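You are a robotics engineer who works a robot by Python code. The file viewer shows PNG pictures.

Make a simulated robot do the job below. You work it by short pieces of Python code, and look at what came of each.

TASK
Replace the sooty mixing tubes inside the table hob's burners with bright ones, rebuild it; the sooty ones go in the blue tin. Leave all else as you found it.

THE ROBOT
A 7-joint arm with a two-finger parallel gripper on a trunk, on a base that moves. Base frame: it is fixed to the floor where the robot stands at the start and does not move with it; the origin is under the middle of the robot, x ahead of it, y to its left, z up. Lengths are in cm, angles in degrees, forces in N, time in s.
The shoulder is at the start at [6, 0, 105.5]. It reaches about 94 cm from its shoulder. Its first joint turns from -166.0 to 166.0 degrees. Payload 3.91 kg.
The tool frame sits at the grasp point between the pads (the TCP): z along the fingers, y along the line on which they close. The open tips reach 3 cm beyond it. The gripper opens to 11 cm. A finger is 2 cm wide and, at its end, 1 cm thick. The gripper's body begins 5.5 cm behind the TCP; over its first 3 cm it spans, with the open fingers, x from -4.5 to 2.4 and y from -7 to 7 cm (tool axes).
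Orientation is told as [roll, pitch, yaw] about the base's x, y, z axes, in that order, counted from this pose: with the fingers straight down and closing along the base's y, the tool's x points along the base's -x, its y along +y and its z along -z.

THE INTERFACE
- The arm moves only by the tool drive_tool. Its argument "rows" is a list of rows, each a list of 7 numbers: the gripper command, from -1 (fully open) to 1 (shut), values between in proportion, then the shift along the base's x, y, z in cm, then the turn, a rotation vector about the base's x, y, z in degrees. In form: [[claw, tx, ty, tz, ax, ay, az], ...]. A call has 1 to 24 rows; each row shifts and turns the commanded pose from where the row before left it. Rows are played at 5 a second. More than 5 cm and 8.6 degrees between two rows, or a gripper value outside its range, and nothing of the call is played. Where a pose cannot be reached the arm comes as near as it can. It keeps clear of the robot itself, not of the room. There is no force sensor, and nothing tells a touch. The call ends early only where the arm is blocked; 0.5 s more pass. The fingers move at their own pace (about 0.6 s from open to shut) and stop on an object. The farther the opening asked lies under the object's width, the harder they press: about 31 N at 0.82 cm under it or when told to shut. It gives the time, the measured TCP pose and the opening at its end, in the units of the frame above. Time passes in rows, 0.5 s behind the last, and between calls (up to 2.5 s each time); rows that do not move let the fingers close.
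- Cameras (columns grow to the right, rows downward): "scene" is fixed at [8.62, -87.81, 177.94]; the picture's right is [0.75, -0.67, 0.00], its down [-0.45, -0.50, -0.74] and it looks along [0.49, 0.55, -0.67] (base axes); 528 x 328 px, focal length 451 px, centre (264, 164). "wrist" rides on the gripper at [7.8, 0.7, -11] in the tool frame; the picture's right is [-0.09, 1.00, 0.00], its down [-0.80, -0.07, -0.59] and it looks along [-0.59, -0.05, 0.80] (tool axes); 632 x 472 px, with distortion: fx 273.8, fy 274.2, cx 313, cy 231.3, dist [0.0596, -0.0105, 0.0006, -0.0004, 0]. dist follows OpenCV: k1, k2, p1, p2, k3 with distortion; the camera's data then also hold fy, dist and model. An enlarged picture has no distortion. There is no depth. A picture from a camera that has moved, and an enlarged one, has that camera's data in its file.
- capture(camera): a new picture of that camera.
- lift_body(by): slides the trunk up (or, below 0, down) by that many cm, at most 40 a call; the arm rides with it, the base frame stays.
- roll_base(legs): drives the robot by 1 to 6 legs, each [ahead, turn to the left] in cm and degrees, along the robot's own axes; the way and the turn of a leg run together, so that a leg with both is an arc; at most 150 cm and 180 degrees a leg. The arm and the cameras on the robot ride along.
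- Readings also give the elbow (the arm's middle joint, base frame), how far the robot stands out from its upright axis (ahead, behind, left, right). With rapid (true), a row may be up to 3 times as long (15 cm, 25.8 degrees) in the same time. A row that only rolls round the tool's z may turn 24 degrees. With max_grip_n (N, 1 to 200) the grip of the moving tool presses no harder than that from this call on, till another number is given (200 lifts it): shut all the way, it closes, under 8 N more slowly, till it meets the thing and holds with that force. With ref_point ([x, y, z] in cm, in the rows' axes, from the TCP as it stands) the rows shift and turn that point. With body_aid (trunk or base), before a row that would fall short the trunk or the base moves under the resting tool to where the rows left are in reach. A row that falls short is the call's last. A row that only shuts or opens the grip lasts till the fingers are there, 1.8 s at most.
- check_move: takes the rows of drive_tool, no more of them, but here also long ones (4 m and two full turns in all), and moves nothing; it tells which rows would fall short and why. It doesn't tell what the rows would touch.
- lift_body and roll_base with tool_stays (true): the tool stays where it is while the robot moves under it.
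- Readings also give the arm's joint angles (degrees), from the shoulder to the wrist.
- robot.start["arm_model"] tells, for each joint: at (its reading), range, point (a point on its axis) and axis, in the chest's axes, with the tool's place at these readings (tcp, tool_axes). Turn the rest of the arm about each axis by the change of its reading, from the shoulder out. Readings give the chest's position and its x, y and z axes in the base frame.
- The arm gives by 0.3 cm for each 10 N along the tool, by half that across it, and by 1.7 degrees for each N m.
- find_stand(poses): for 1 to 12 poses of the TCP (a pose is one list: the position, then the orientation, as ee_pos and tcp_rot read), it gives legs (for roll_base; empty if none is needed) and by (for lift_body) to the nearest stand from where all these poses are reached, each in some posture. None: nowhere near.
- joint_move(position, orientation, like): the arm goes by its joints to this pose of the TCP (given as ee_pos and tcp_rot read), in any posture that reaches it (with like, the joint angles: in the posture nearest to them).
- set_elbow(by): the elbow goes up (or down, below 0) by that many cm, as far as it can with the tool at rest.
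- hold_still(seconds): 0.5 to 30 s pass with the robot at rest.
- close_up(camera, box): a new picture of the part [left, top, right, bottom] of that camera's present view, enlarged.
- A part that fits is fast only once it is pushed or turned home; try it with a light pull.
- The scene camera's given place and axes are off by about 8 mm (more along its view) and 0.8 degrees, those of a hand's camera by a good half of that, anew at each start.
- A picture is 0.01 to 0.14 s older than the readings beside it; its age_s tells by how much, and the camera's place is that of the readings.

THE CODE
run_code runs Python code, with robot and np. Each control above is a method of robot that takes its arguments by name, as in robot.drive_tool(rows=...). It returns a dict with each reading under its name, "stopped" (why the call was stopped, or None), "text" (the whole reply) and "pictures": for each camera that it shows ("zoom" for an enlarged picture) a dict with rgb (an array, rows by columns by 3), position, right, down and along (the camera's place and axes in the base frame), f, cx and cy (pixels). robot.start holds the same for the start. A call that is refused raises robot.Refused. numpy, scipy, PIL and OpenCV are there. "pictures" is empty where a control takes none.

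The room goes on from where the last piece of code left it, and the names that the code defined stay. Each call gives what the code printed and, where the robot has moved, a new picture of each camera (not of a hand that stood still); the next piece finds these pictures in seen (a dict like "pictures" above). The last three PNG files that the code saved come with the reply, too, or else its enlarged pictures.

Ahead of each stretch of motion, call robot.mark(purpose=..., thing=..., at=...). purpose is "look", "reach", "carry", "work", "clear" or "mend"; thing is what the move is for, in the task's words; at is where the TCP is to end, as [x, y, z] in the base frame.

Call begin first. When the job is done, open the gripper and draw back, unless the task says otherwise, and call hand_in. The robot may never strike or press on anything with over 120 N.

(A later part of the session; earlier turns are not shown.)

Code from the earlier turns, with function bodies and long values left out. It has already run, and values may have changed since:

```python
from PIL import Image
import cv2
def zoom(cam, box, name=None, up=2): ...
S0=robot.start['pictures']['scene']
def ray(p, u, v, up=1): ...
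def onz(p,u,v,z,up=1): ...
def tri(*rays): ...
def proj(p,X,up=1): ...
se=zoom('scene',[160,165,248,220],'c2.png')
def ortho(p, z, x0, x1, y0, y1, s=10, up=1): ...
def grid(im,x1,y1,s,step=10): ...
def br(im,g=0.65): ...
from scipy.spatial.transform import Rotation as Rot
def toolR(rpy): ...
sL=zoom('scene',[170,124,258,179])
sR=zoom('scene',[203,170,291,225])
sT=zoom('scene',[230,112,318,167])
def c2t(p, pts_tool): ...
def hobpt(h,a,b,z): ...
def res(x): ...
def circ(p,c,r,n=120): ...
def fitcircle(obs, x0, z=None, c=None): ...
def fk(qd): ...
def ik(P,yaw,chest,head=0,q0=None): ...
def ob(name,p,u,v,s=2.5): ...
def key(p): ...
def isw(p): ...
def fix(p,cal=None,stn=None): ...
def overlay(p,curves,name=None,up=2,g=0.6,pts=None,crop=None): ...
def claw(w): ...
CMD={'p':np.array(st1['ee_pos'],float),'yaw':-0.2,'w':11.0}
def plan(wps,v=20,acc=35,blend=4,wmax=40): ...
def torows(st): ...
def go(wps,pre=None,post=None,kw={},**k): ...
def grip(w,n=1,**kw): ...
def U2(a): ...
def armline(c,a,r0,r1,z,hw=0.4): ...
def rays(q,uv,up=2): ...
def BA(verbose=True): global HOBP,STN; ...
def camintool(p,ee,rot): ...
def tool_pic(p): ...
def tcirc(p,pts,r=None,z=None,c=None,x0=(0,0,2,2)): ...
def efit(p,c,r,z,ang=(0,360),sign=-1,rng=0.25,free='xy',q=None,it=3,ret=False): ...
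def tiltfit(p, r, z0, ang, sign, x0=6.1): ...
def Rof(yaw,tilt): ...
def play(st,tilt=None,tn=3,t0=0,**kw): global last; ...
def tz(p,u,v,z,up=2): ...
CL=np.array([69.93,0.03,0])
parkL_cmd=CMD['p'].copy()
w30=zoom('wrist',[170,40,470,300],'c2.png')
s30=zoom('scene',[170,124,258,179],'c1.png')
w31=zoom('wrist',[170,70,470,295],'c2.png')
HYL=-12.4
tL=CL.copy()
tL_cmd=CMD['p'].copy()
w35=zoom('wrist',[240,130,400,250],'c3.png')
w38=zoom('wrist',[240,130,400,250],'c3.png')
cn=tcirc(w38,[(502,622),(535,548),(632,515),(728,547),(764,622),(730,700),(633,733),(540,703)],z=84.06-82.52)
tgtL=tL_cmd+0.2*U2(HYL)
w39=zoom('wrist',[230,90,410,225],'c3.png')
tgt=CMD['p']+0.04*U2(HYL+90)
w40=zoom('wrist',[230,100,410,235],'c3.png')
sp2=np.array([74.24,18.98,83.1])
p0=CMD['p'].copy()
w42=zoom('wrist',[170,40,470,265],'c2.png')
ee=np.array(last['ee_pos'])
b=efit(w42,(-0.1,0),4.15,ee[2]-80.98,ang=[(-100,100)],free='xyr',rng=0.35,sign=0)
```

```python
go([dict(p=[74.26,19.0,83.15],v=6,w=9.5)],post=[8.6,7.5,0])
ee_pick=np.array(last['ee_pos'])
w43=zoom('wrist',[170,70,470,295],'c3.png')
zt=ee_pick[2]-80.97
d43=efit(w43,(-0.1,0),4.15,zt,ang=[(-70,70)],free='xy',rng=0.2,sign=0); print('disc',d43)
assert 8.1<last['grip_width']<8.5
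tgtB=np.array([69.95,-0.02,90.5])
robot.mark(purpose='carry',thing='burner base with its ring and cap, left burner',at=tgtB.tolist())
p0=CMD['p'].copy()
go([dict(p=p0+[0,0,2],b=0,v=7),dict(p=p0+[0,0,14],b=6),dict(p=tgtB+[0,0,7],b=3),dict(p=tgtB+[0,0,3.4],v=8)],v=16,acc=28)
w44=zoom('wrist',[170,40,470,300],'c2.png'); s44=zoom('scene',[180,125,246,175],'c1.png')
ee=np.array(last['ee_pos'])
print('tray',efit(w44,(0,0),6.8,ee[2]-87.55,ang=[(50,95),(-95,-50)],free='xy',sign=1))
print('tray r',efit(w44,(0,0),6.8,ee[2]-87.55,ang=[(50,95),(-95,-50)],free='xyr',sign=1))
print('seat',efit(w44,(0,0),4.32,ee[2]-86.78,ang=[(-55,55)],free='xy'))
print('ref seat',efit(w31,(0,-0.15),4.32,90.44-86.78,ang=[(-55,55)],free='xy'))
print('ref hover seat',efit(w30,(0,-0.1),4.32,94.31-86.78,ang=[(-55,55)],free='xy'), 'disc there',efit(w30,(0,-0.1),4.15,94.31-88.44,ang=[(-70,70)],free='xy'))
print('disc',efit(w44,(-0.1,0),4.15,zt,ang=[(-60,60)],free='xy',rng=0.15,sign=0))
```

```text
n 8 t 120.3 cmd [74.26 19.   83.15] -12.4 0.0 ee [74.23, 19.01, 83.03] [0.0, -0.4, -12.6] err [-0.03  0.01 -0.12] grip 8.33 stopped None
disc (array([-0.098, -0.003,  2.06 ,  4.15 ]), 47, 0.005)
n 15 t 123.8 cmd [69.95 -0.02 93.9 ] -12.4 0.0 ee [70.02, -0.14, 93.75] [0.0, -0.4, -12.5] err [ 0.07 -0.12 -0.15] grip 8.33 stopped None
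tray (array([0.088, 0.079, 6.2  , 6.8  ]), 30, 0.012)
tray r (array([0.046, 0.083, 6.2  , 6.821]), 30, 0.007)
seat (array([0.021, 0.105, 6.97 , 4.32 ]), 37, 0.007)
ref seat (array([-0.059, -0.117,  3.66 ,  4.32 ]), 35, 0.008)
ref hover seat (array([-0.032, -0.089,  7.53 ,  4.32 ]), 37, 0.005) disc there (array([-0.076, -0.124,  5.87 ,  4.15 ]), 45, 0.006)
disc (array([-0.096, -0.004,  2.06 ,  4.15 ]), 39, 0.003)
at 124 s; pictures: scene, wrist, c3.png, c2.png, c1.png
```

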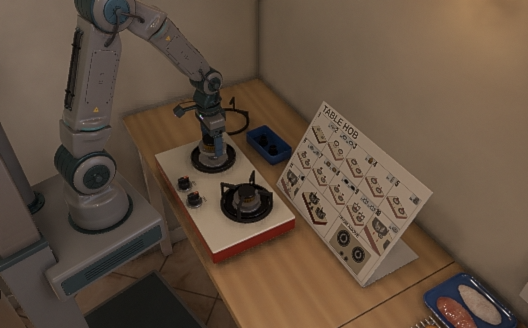

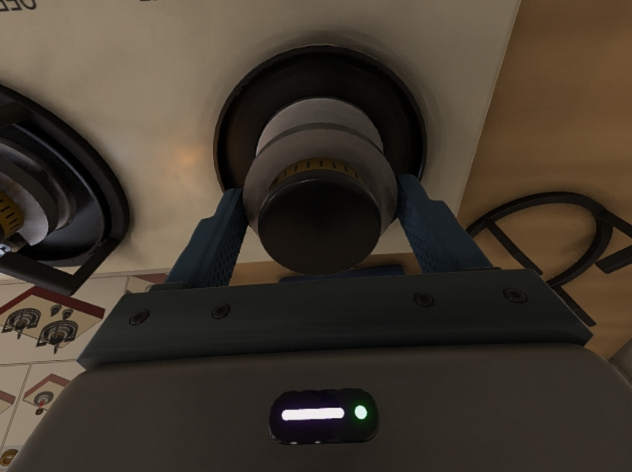

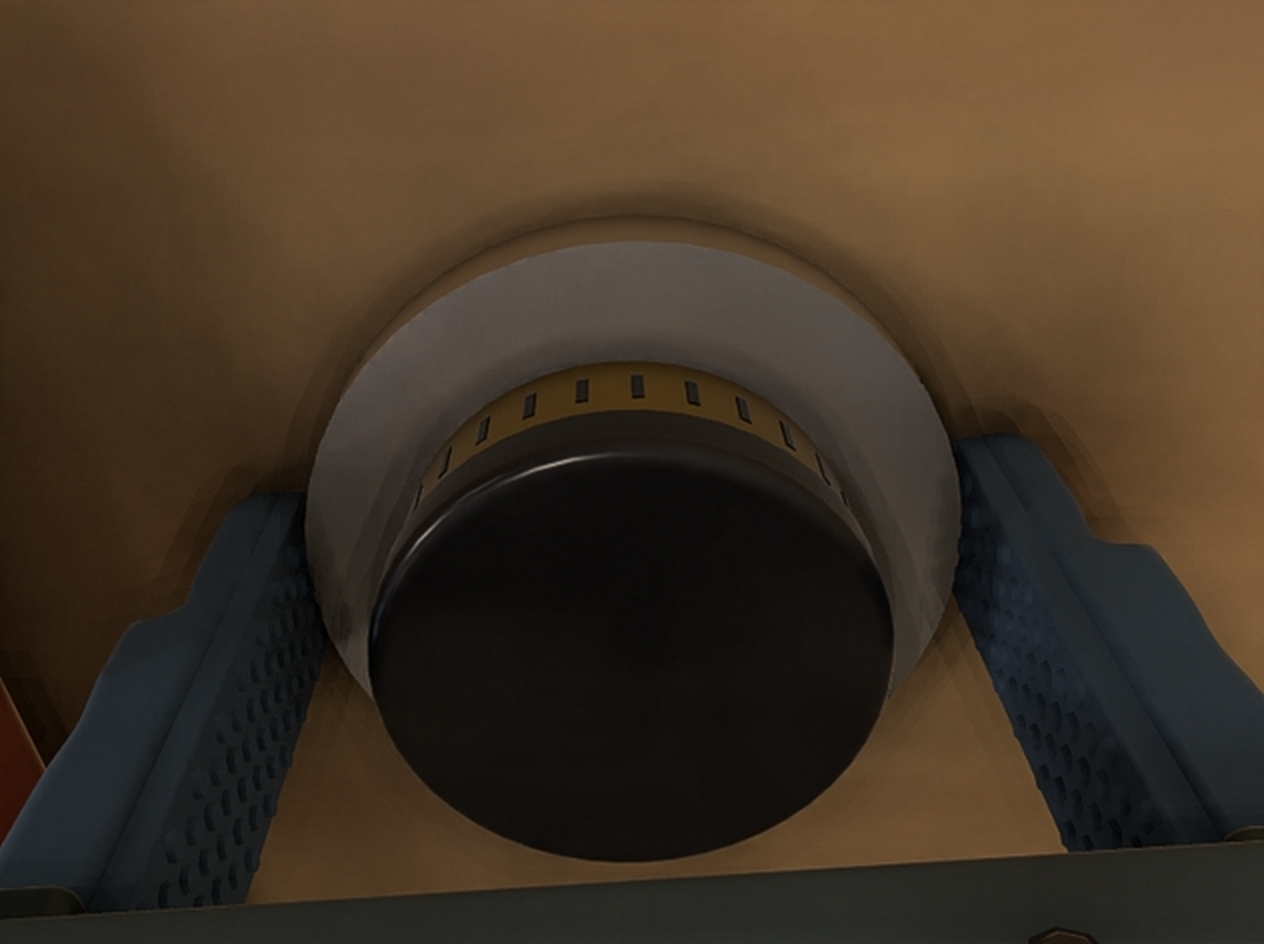

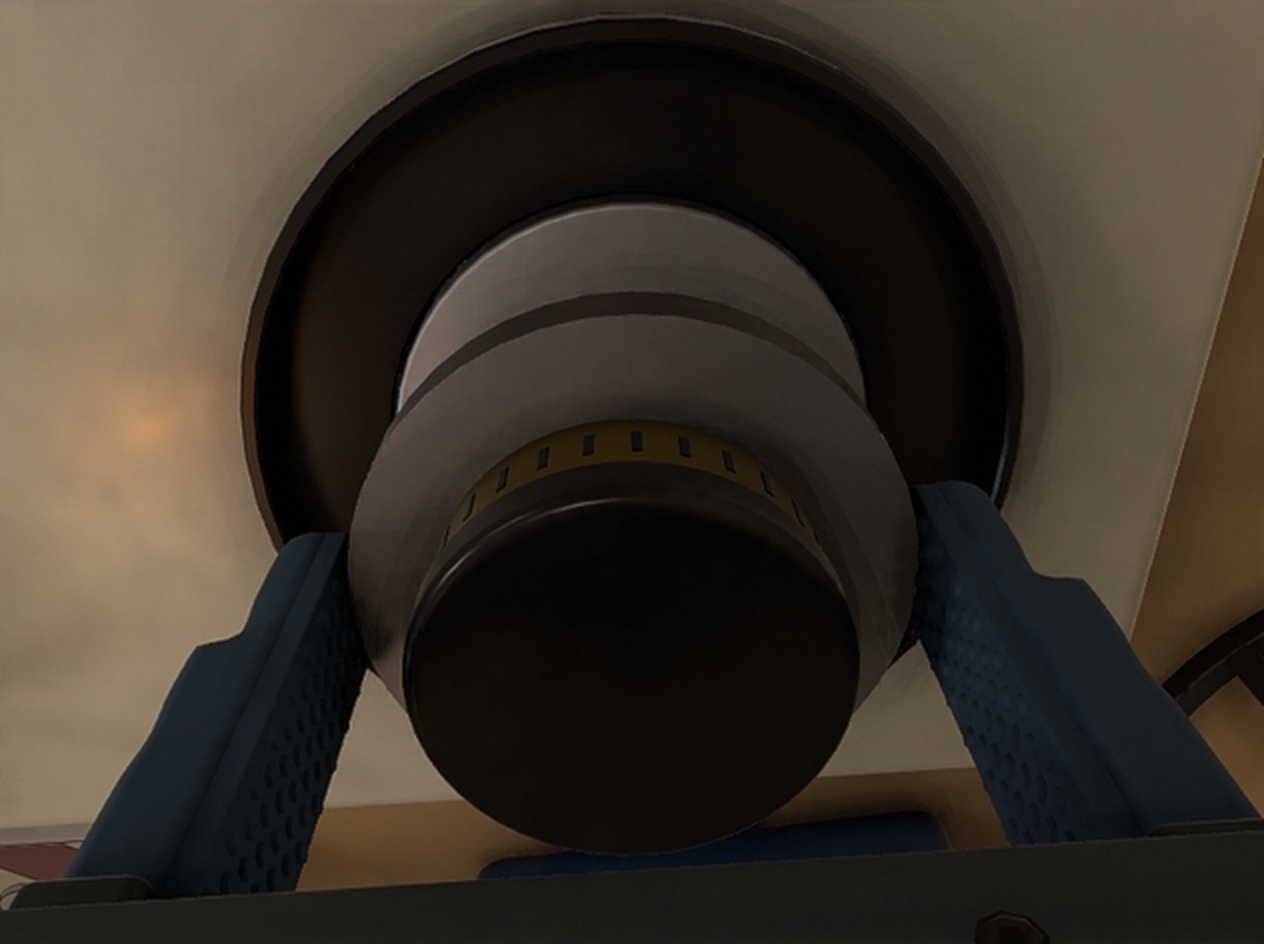

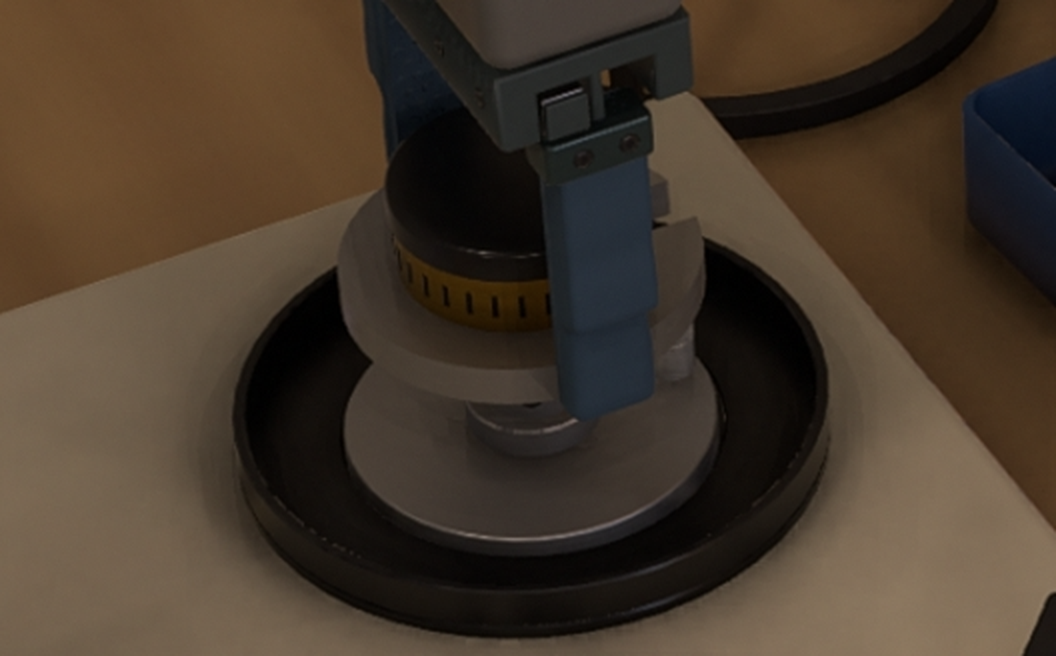

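```python
p0=CMD['p'].copy(); d=-0.06*U2(HYL)+0.06*U2(HYL+90)
go([dict(p=p0+d+[0,0,-0.5],v=2.5,b=0.2),dict(p=[p0[0]+d[0],p0[1]+d[1],90.45],v=2.5)])
w45=zoom('wrist',[170,70,470,295],'c2.png'); s45=zoom('scene',[170,124,258,179],'c1.png')
print('tray',efit(w45,(0,0),6.8,2.95,ang=[(50,85),(-85,-50),(130,160),(200,230)],free='xyr',sign=1))
print('seat',efit(w45,(0,0),4.32,3.72,ang=[(-55,55)],free='xy'))
print('disc',efit(w45,(-0.1,0),4.15,zt,ang=[(-60,60)],free='xy',rng=0.15))
```

```text
n 8 t 125.7 cmd [69.904  0.051 90.45 ] -12.4 0.0 ee [69.92, 0.16, 90.62] [0.1, -0.3, -12.6] err [0.016 0.109 0.17 ] grip 8.33 stopped None
tray (array([ 0.063, -0.053,  2.95 ,  6.723]), 44, 0.005)
seat (array([-0.048, -0.014,  3.72 ,  4.32 ]), 36, 0.004)
disc (array([-0.059, -0.008,  2.06 ,  4.15 ]), 40, 0.007)
at 126 s; pictures: scene, wrist, c2.png, c1.png
```

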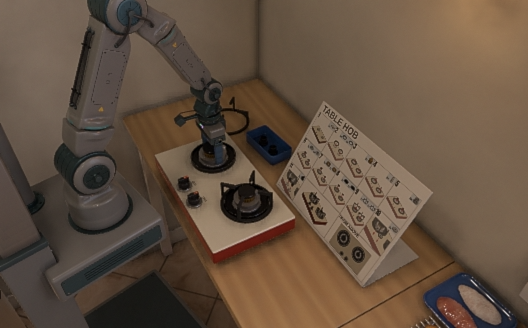

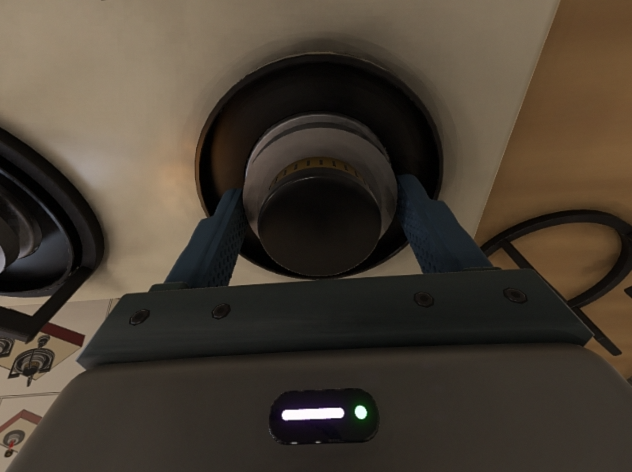

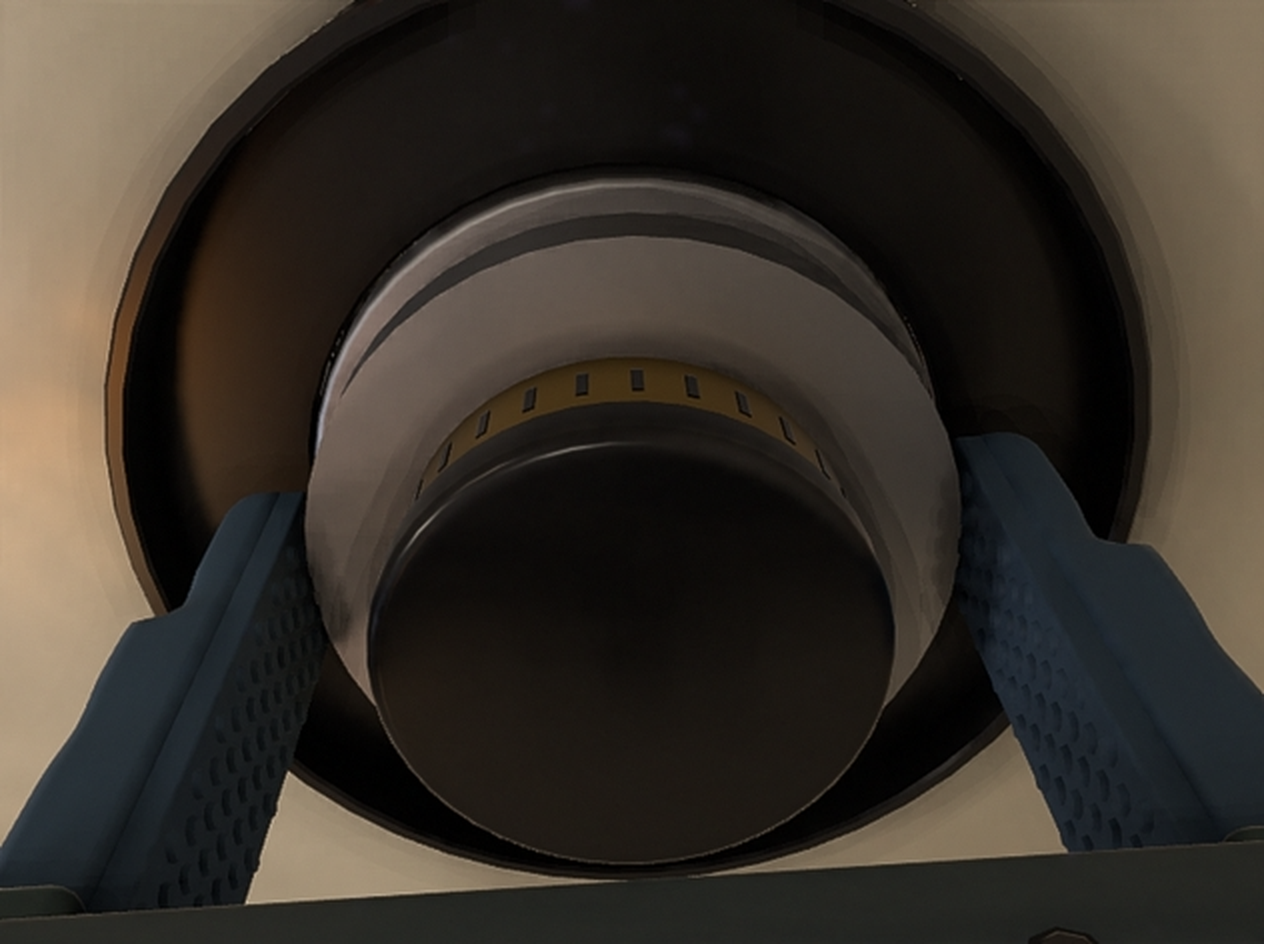

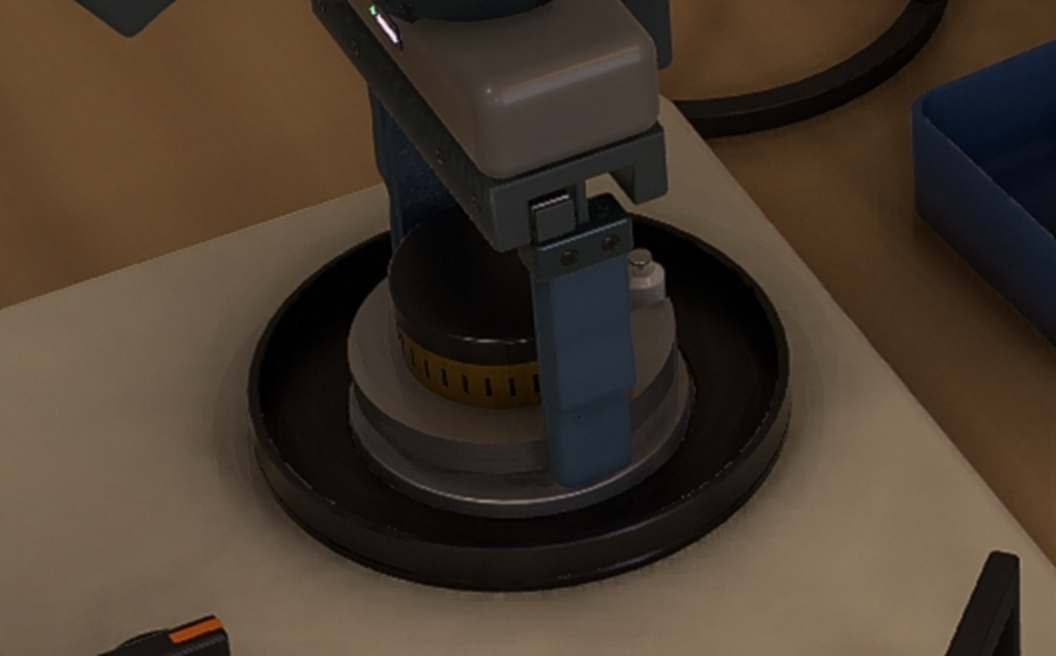

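```python
robot.mark(purpose='clear',thing='burner base with its ring and cap, left burner',at=(tgtB+[0,0,5]).tolist())
play([np.r_[CMD['p']+[0,0,0.0],HYL,8.6],np.r_[CMD['p']+[0,0,0.0],HYL,9.7]])
w46=zoom('wrist',[170,70,470,295],'c2.png'); s46=zoom('scene',[170,124,258,179],'c1.png')
Image.fromarray(cv2.resize(np.hstack([br(s30['rgb'])[80:280,150:370],br(s46['rgb'])[80:280,150:370]]),None,fx=3,fy=3,interpolation=cv2.INTER_CUBIC)).save('c3.png')
```

```text
n 2 t 126.5 cmd [69.904  0.051 90.45 ] -12.4 0.0 ee [69.93, 0.05, 90.43] [0.1, -0.3, -12.6] err [ 0.026 -0.001 -0.02 ] grip 9.69 stopped None
at 127 s; pictures: scene, wrist, c2.png, c1.png, c3.png
```

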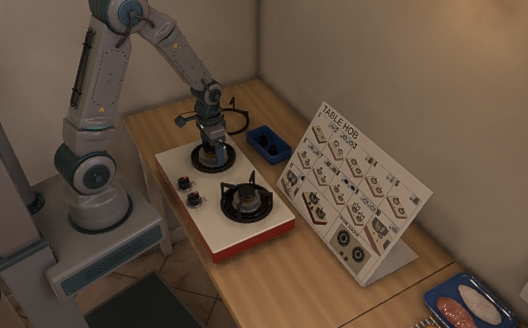

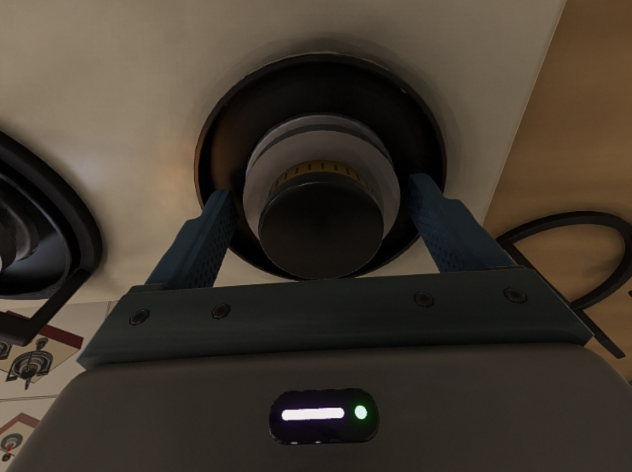

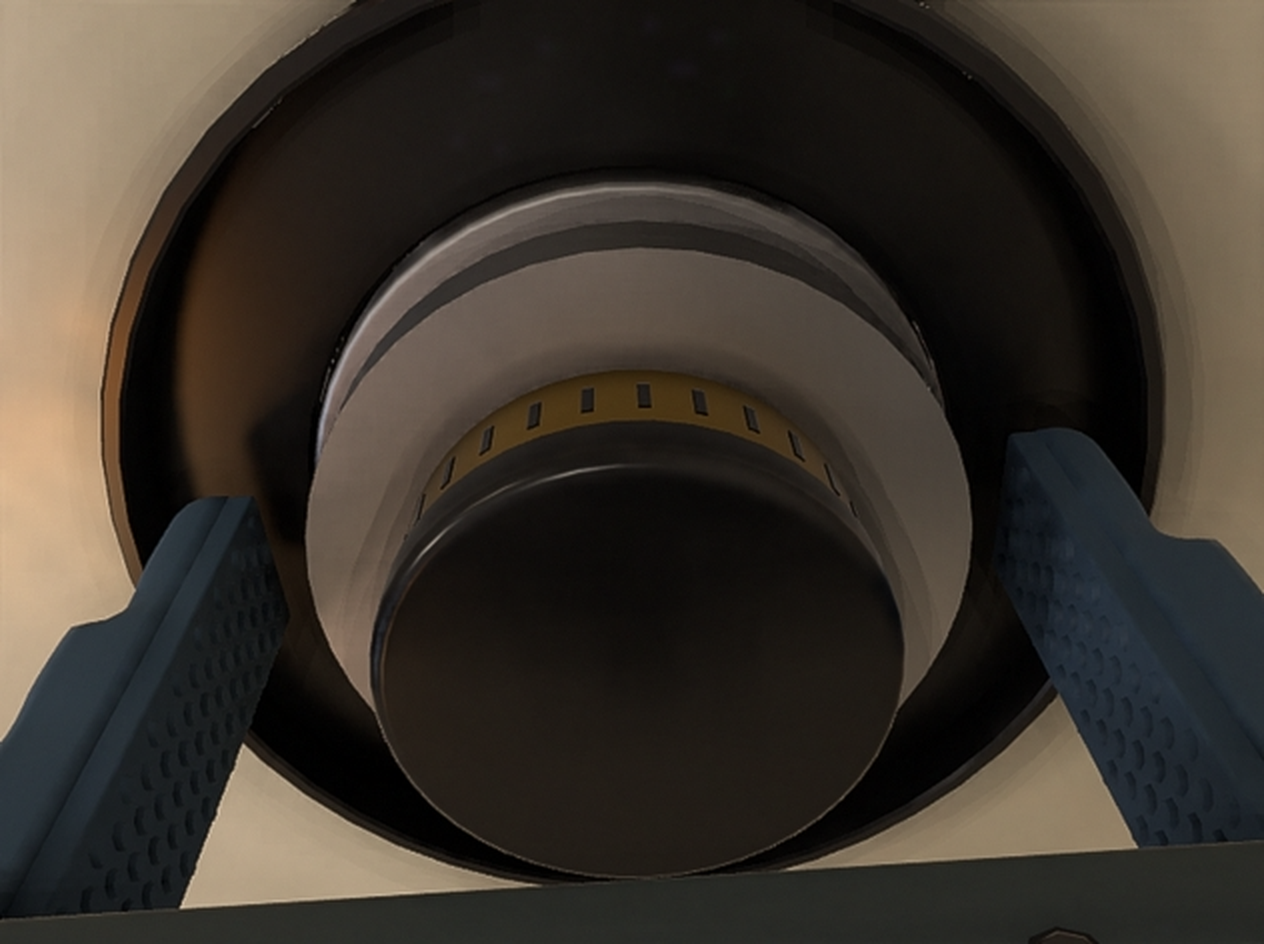

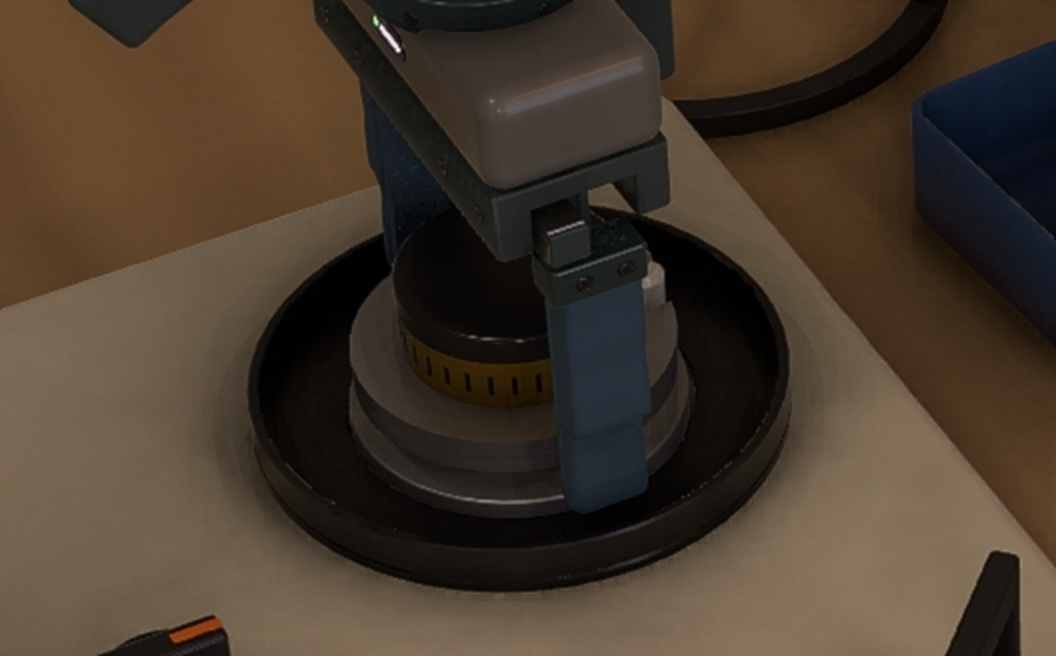

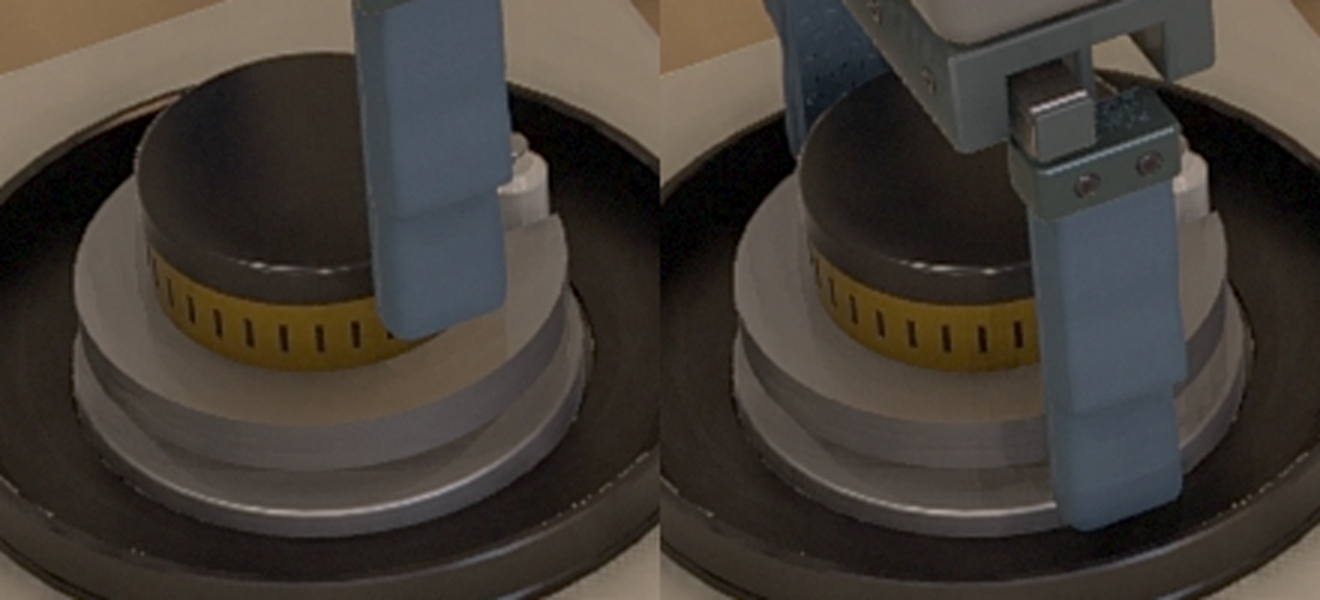

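```python
pk=parkL_cmd+0.15*U2(32.3); pk[2]=85.4
robot.mark(purpose='reach',thing='pan support of the left burner',at=pk.tolist())
p0=CMD['p'].copy()
go([dict(p=p0+[0,0,4.3],b=0,v=11),dict(p=p0+[0,0,7.5],b=3),dict(p=pk+[0,0,11.5],b=5,yaw=32.3,w=3.5),dict(p=pk+[0,0,5.2],v=14)])
w47=zoom('wrist',[130,0,500,278],'c2.png'); s47=zoom('scene',[170,124,258,179],'c1.png')
```

```text
n 17 t 130.6 cmd [96.159 22.167 90.6  ] 32.3 0.0 ee [96.05, 21.9, 90.56] [-0.3, 0.1, 32.2] err [-0.109 -0.267 -0.04 ] grip 3.56 stopped None
at 131 s; pictures: scene, wrist, c2.png, c1.png
```

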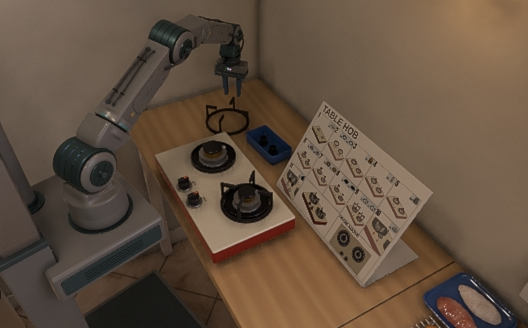

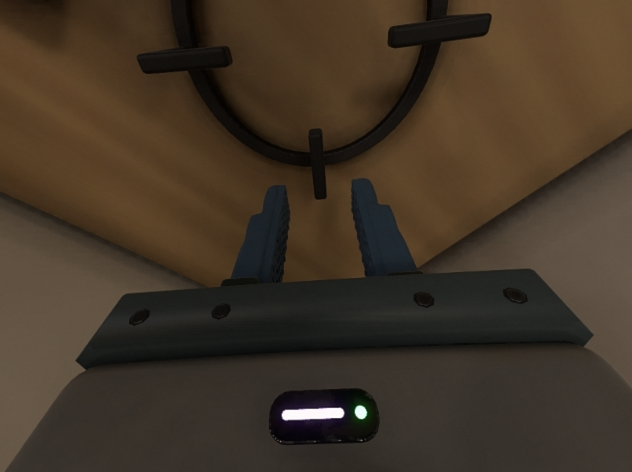

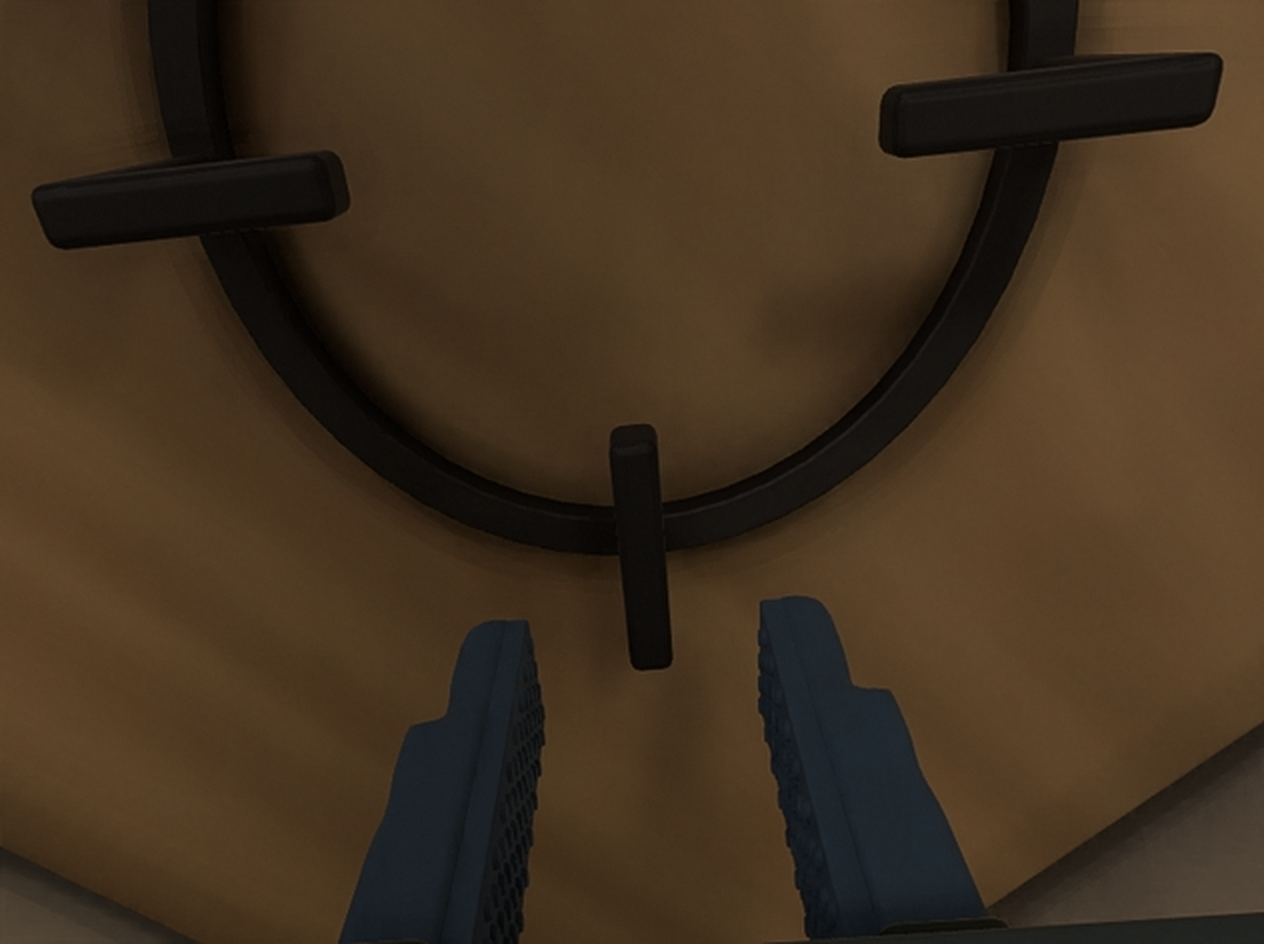

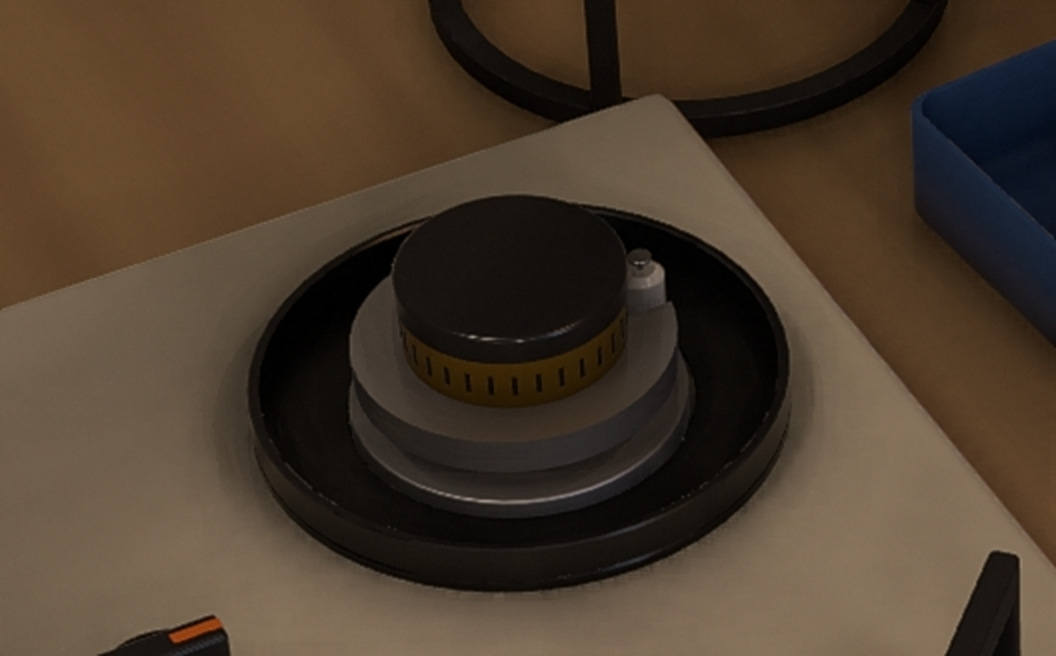

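```python
ee=np.array(last['ee_pos'])
A=np.array([tz(w47,*uv,ee[2]-86.0) for uv in [(652,669),(634,445),(1213,85),(899,122),(43,218),(331,186)]]); print(A)
tgt=CMD['p']+A[:2,1].mean()*U2(122.3)+(6.62-A[2:,0].mean())*U2(32.3); tgt[2]=85.45; print(tgt)
go([dict(p=tgt,w=3.0,v=9)],post=[1.5,0])
eeS=np.array(last['ee_pos']); w48=zoom('wrist',[130,0,500,278])
assert 0.6<last['grip_width']<0.95
zb=eeS[2]-80.0
ringL0=efit(w48,(6.7,0),7.05,zb,ang=[(110,165),(195,250)],free='xyr',rng=0.4); print(ringL0)
gL2=CL+ringL0[0][0]*U2(32.3); gL2[2]=eeS[2]+5.96
robot.mark(purpose='carry',thing='pan support of the left burner',at=gL2.tolist())
p0=CMD['p'].copy()
go([dict(p=p0+[0,0,1.5],b=0,v=7),dict(p=p0+[0,0,14],b=5),dict(p=gL2+[0,0,8.8],b=2.5),dict(p=gL2+[0,0,3.0],v=9)],v=18,acc=30,kw=dict(tilt=3.0,tn=10,t0=3))
w49=zoom('wrist',[110,0,520,308],'c2.png'); s49=zoom('scene',[170,118,258,179],'c1.png')
```

```text
[[-1.009  0.038  4.56 ]
 [ 3.038  0.039  4.56 ]
 [ 6.945  7.838  4.56 ]
 [ 6.901  3.84   4.56 ]
 [ 6.828 -7.803  4.56 ]
 [ 6.85  -3.762  4.56 ]]
[95.918 22.06  85.45 ]
n 7 t 132.7 cmd [95.918 22.06  85.45 ] 32.3 0.0 ee [95.89, 22.2, 85.3] [-0.1, -0.1, 32.3] err [-0.028  0.14  -0.15 ] grip 0.78 stopped None
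(array([ 6.709, -0.009,  5.3  ,  7.009]), 35, 0.006)
n 18 t 136.8 cmd [75.6    3.615 94.26 ] 32.3 3.0 ee [75.59, 3.56, 94.08] [-0.1, 2.8, 32.3] err [-0.01  -0.055 -0.18 ] grip 0.78 stopped None
at 137 s; pictures: scene, wrist, c2.png, c1.png
```

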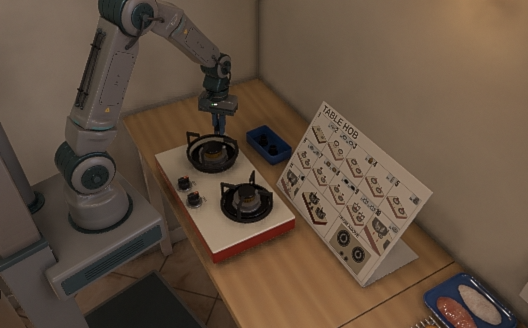

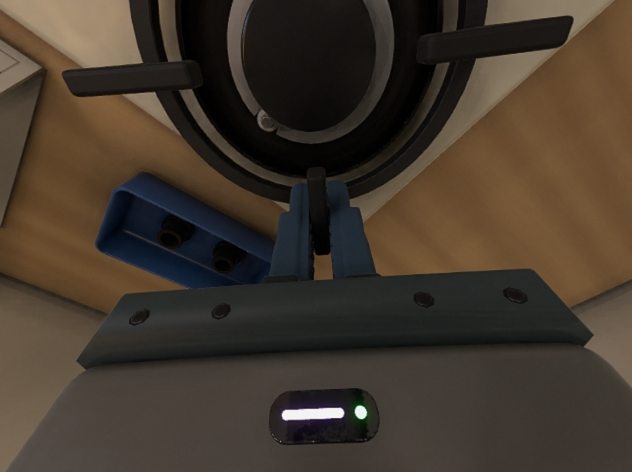

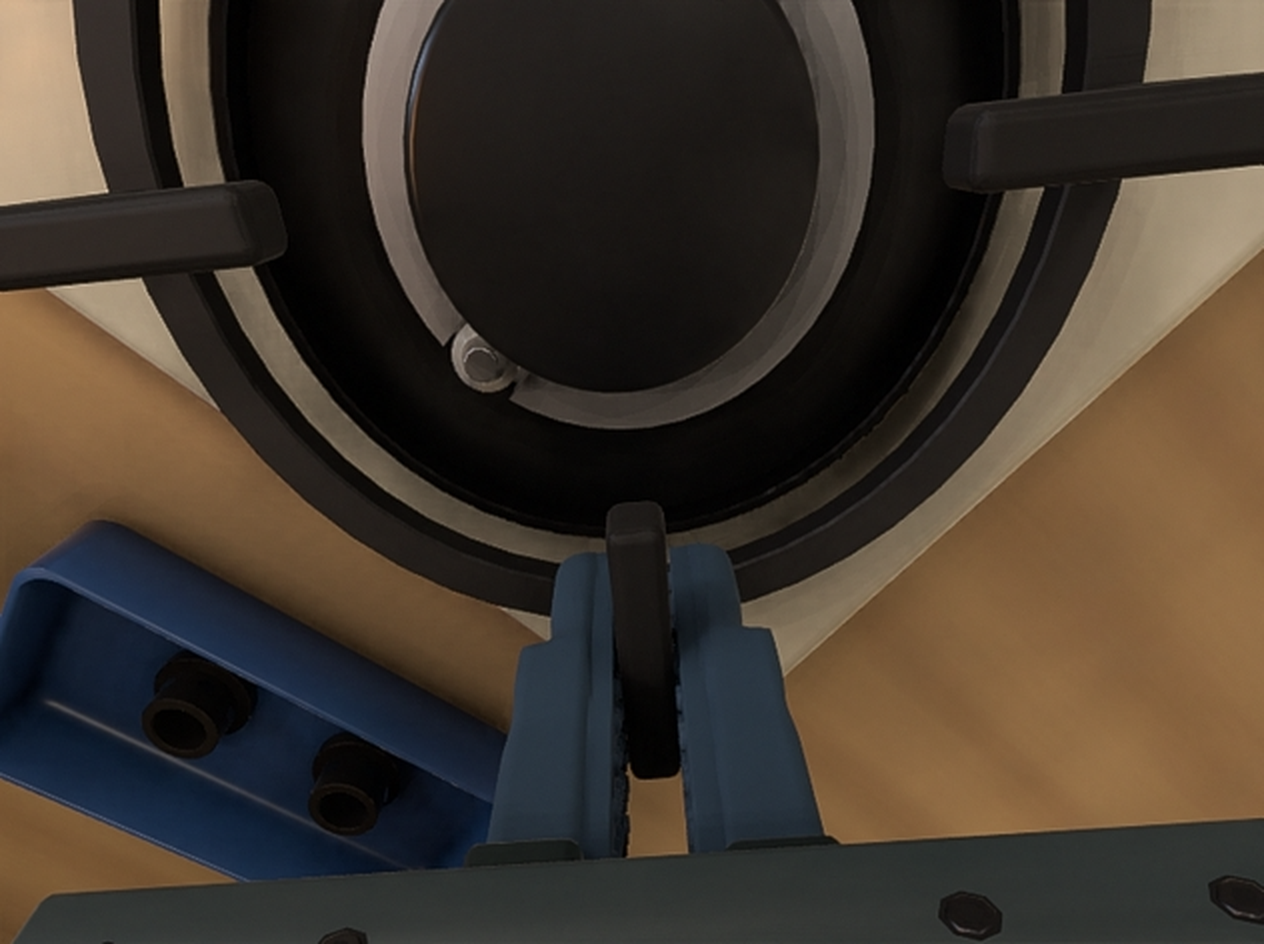

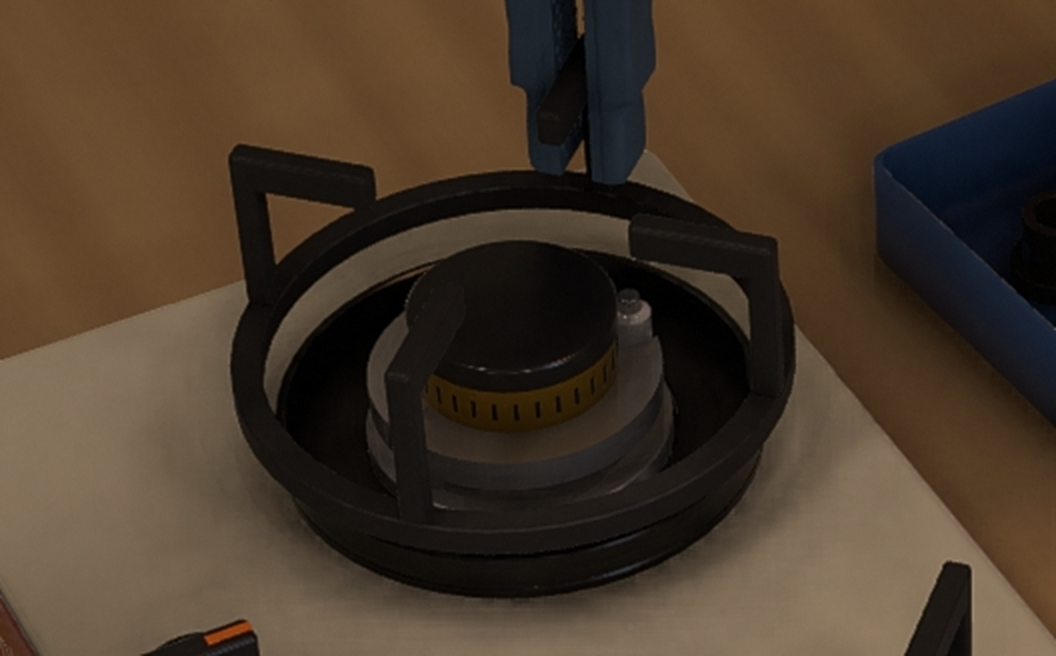

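```python
Rt=toolR(last['tcp_rot']); ee=np.array(last['ee_pos'])
def rotq(p,R):
    q=tool_pic(p); q2=dict(q); q2['position']=R@q['position']
    for k in ('right','down','along'): q2[k]=R@q[k]
    return q2
for t in (1,2,3,4,5,6):
    R=Rot.from_euler('y',-t,degrees=True).as_matrix()
    v,n,e=efit(w49,(6.7,0),7.0,zb,ang=[(75,90),(112,165),(195,250),(272,285)],sign=-1,free='xyr',q=rotq(w49,R.T),rng=0.35); print(t,v,n,e,'world rel',Rt@R@v[:3])
qg=rotq(w49,Rt)  # gravity-aligned, origin at the TCP
c0=CL-ee
print('tray',efit(w49,c0[:2],6.8,87.55-ee[2],ang=[(-45,15),(50,105),(125,138),(-72,-60)],free='xyr',sign=1,q=qg,rng=0.3))
print('base',efit(w49,c0[:2],4.15,88.45-ee[2],ang=[(-75,-25),(5,140)],free='xyr',sign=-1,q=qg,rng=0.3))
```

```text
1 [6.435 0.003 5.3   6.908] 45 0.006 world rel [-5.574 -3.531 -5.095]
2 [6.585 0.002 5.3   6.963] 46 0.005 world rel [-5.625 -3.564 -5.208]
3 [6.726 0.003 5.3   7.01 ] 45 0.006 world rel [-5.665 -3.59  -5.323]
4 [6.858 0.001 5.3   7.052] 45 0.004 world rel [-5.697 -3.612 -5.442]
5 [ 7.01  -0.005  5.3    7.111] 45 0.007 world rel [-5.741 -3.647 -5.565]
6 [ 7.163 -0.001  5.3    7.167] 45 0.005 world rel [-5.789 -3.673 -5.692]
tray (array([-5.581, -3.552, -6.53 ,  6.803]), 47, 0.01)
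base (array([-5.592, -3.47 , -5.63 ,  4.164]), 62, 0.004)
at 137 s; pictures: none, as the robot has not moved
```

```python
p0=CMD['p'].copy(); d=np.array([0.04,0.04,0])
go([dict(p=[p0[0]+d[0],p0[1]+d[1],91.22],v=3)])
w50=zoom('wrist',[110,0,520,308],'c2.png'); s50=zoom('scene',[170,124,258,179],'c1.png')
```

```text
n 6 t 138.4 cmd [75.64   3.655 91.22 ] 32.3 3.0 ee [75.67, 3.73, 91.36] [0.0, 3.6, 32.3] err [0.03  0.075 0.14 ] grip 0.78 stopped None
at 138 s; pictures: scene, wrist, c2.png, c1.png
```

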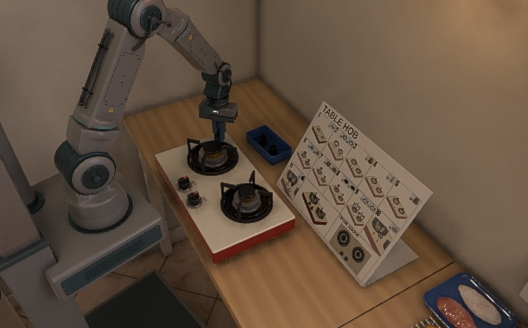

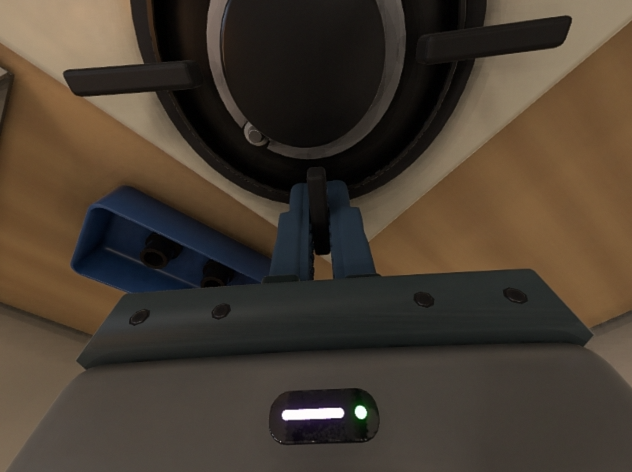

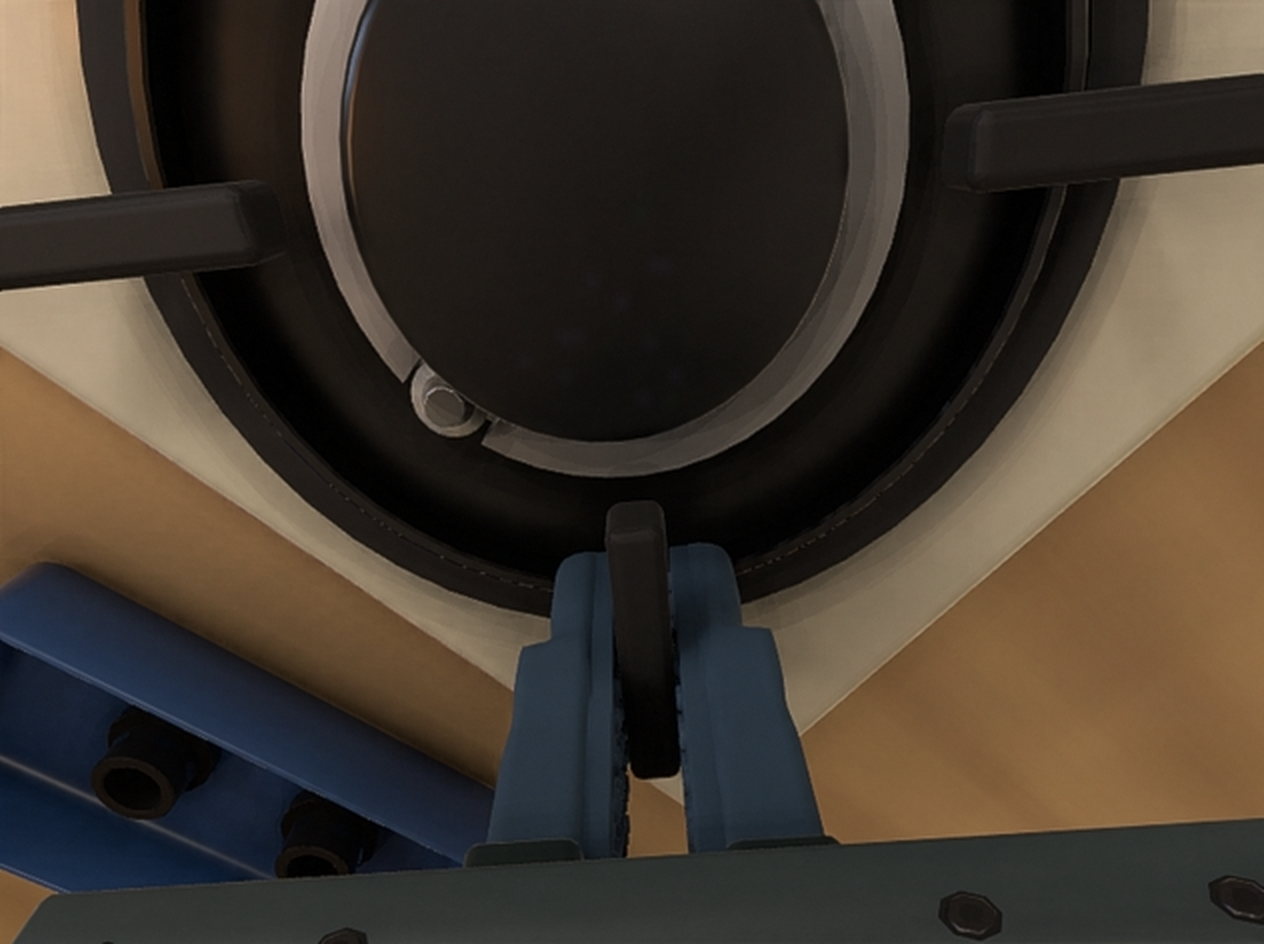

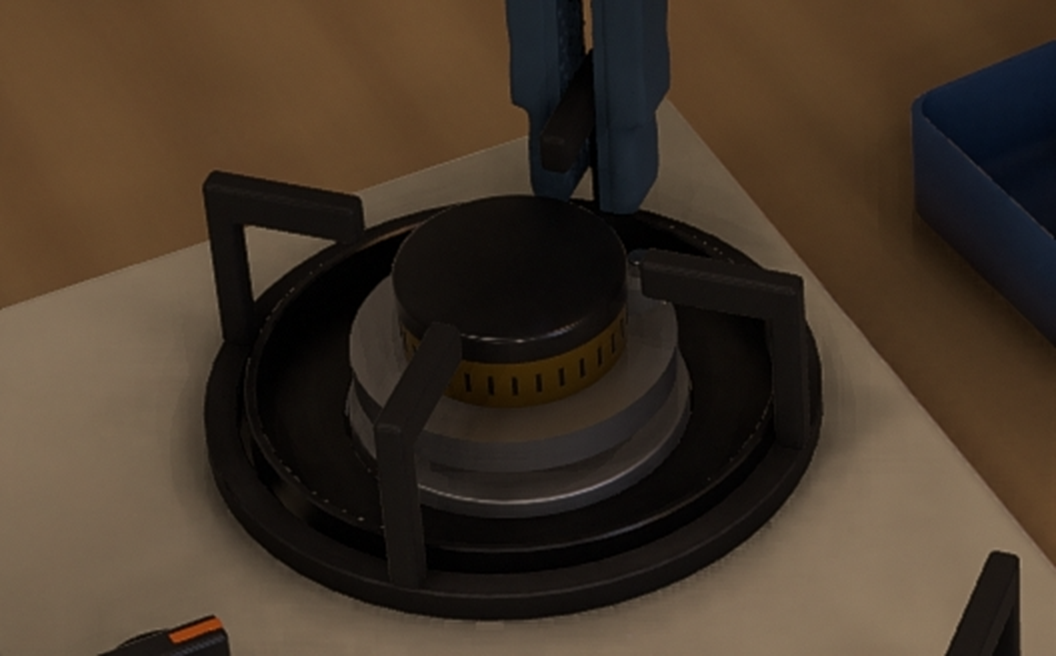

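```python
endp=np.array([66,4,110.])
robot.mark(purpose='clear',thing='pan support of the left burner',at=endp.tolist())
grip(3.0,1)
p0=CMD['p'].copy()
go([dict(p=p0+[0,0,4.5],b=0,v=12),dict(p=p0+[0,0,11],b=5,w=7),dict(p=endp,w=11,yaw=15)],kw=dict(tilt=0.0,tn=4,t0=3))
fL=zoom('scene',[170,124,258,179]); fR=zoom('scene',[203,170,291,225]); fT=zoom('scene',[230,112,318,167]); fK=zoom('scene',[160,165,248,220])
Image.fromarray(np.vstack([np.hstack([br(sL['rgb']),br(fL['rgb'])]),np.hstack([br(sR['rgb']),br(fR['rgb'])])])).save('c1.png')
Image.fromarray(np.vstack([np.hstack([br(sT['rgb']),br(fT['rgb'])]),np.hstack([br(se['rgb']),br(fK['rgb'])])])).save('c2.png')
Sn=robot.capture(camera='scene')['pictures']['scene']
Image.fromarray(cv2.resize(np.clip(np.abs(Sn['rgb'].astype(int)-S0['rgb'].astype(int))*3,0,255).astype(np.uint8),None,fx=2,fy=2)).save('c3.png')
```

```text
n 1 t 139.0 cmd [75.64   3.655 91.22 ] 32.3 3.0 ee [75.59, 3.77, 91.3] [0.2, 3.1, 32.2] err [-0.05   0.115  0.08 ] grip 2.99 stopped None
n 10 t 141.6 cmd [ 66.   4. 110.] 15.0 0.0 ee [66.1, 4.07, 109.82] [0.0, 0.1, 15.1] err [ 0.1   0.07 -0.18] grip 10.78 stopped None
at 142 s; pictures: scene, wrist, c1.png, c2.png, c3.png
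```

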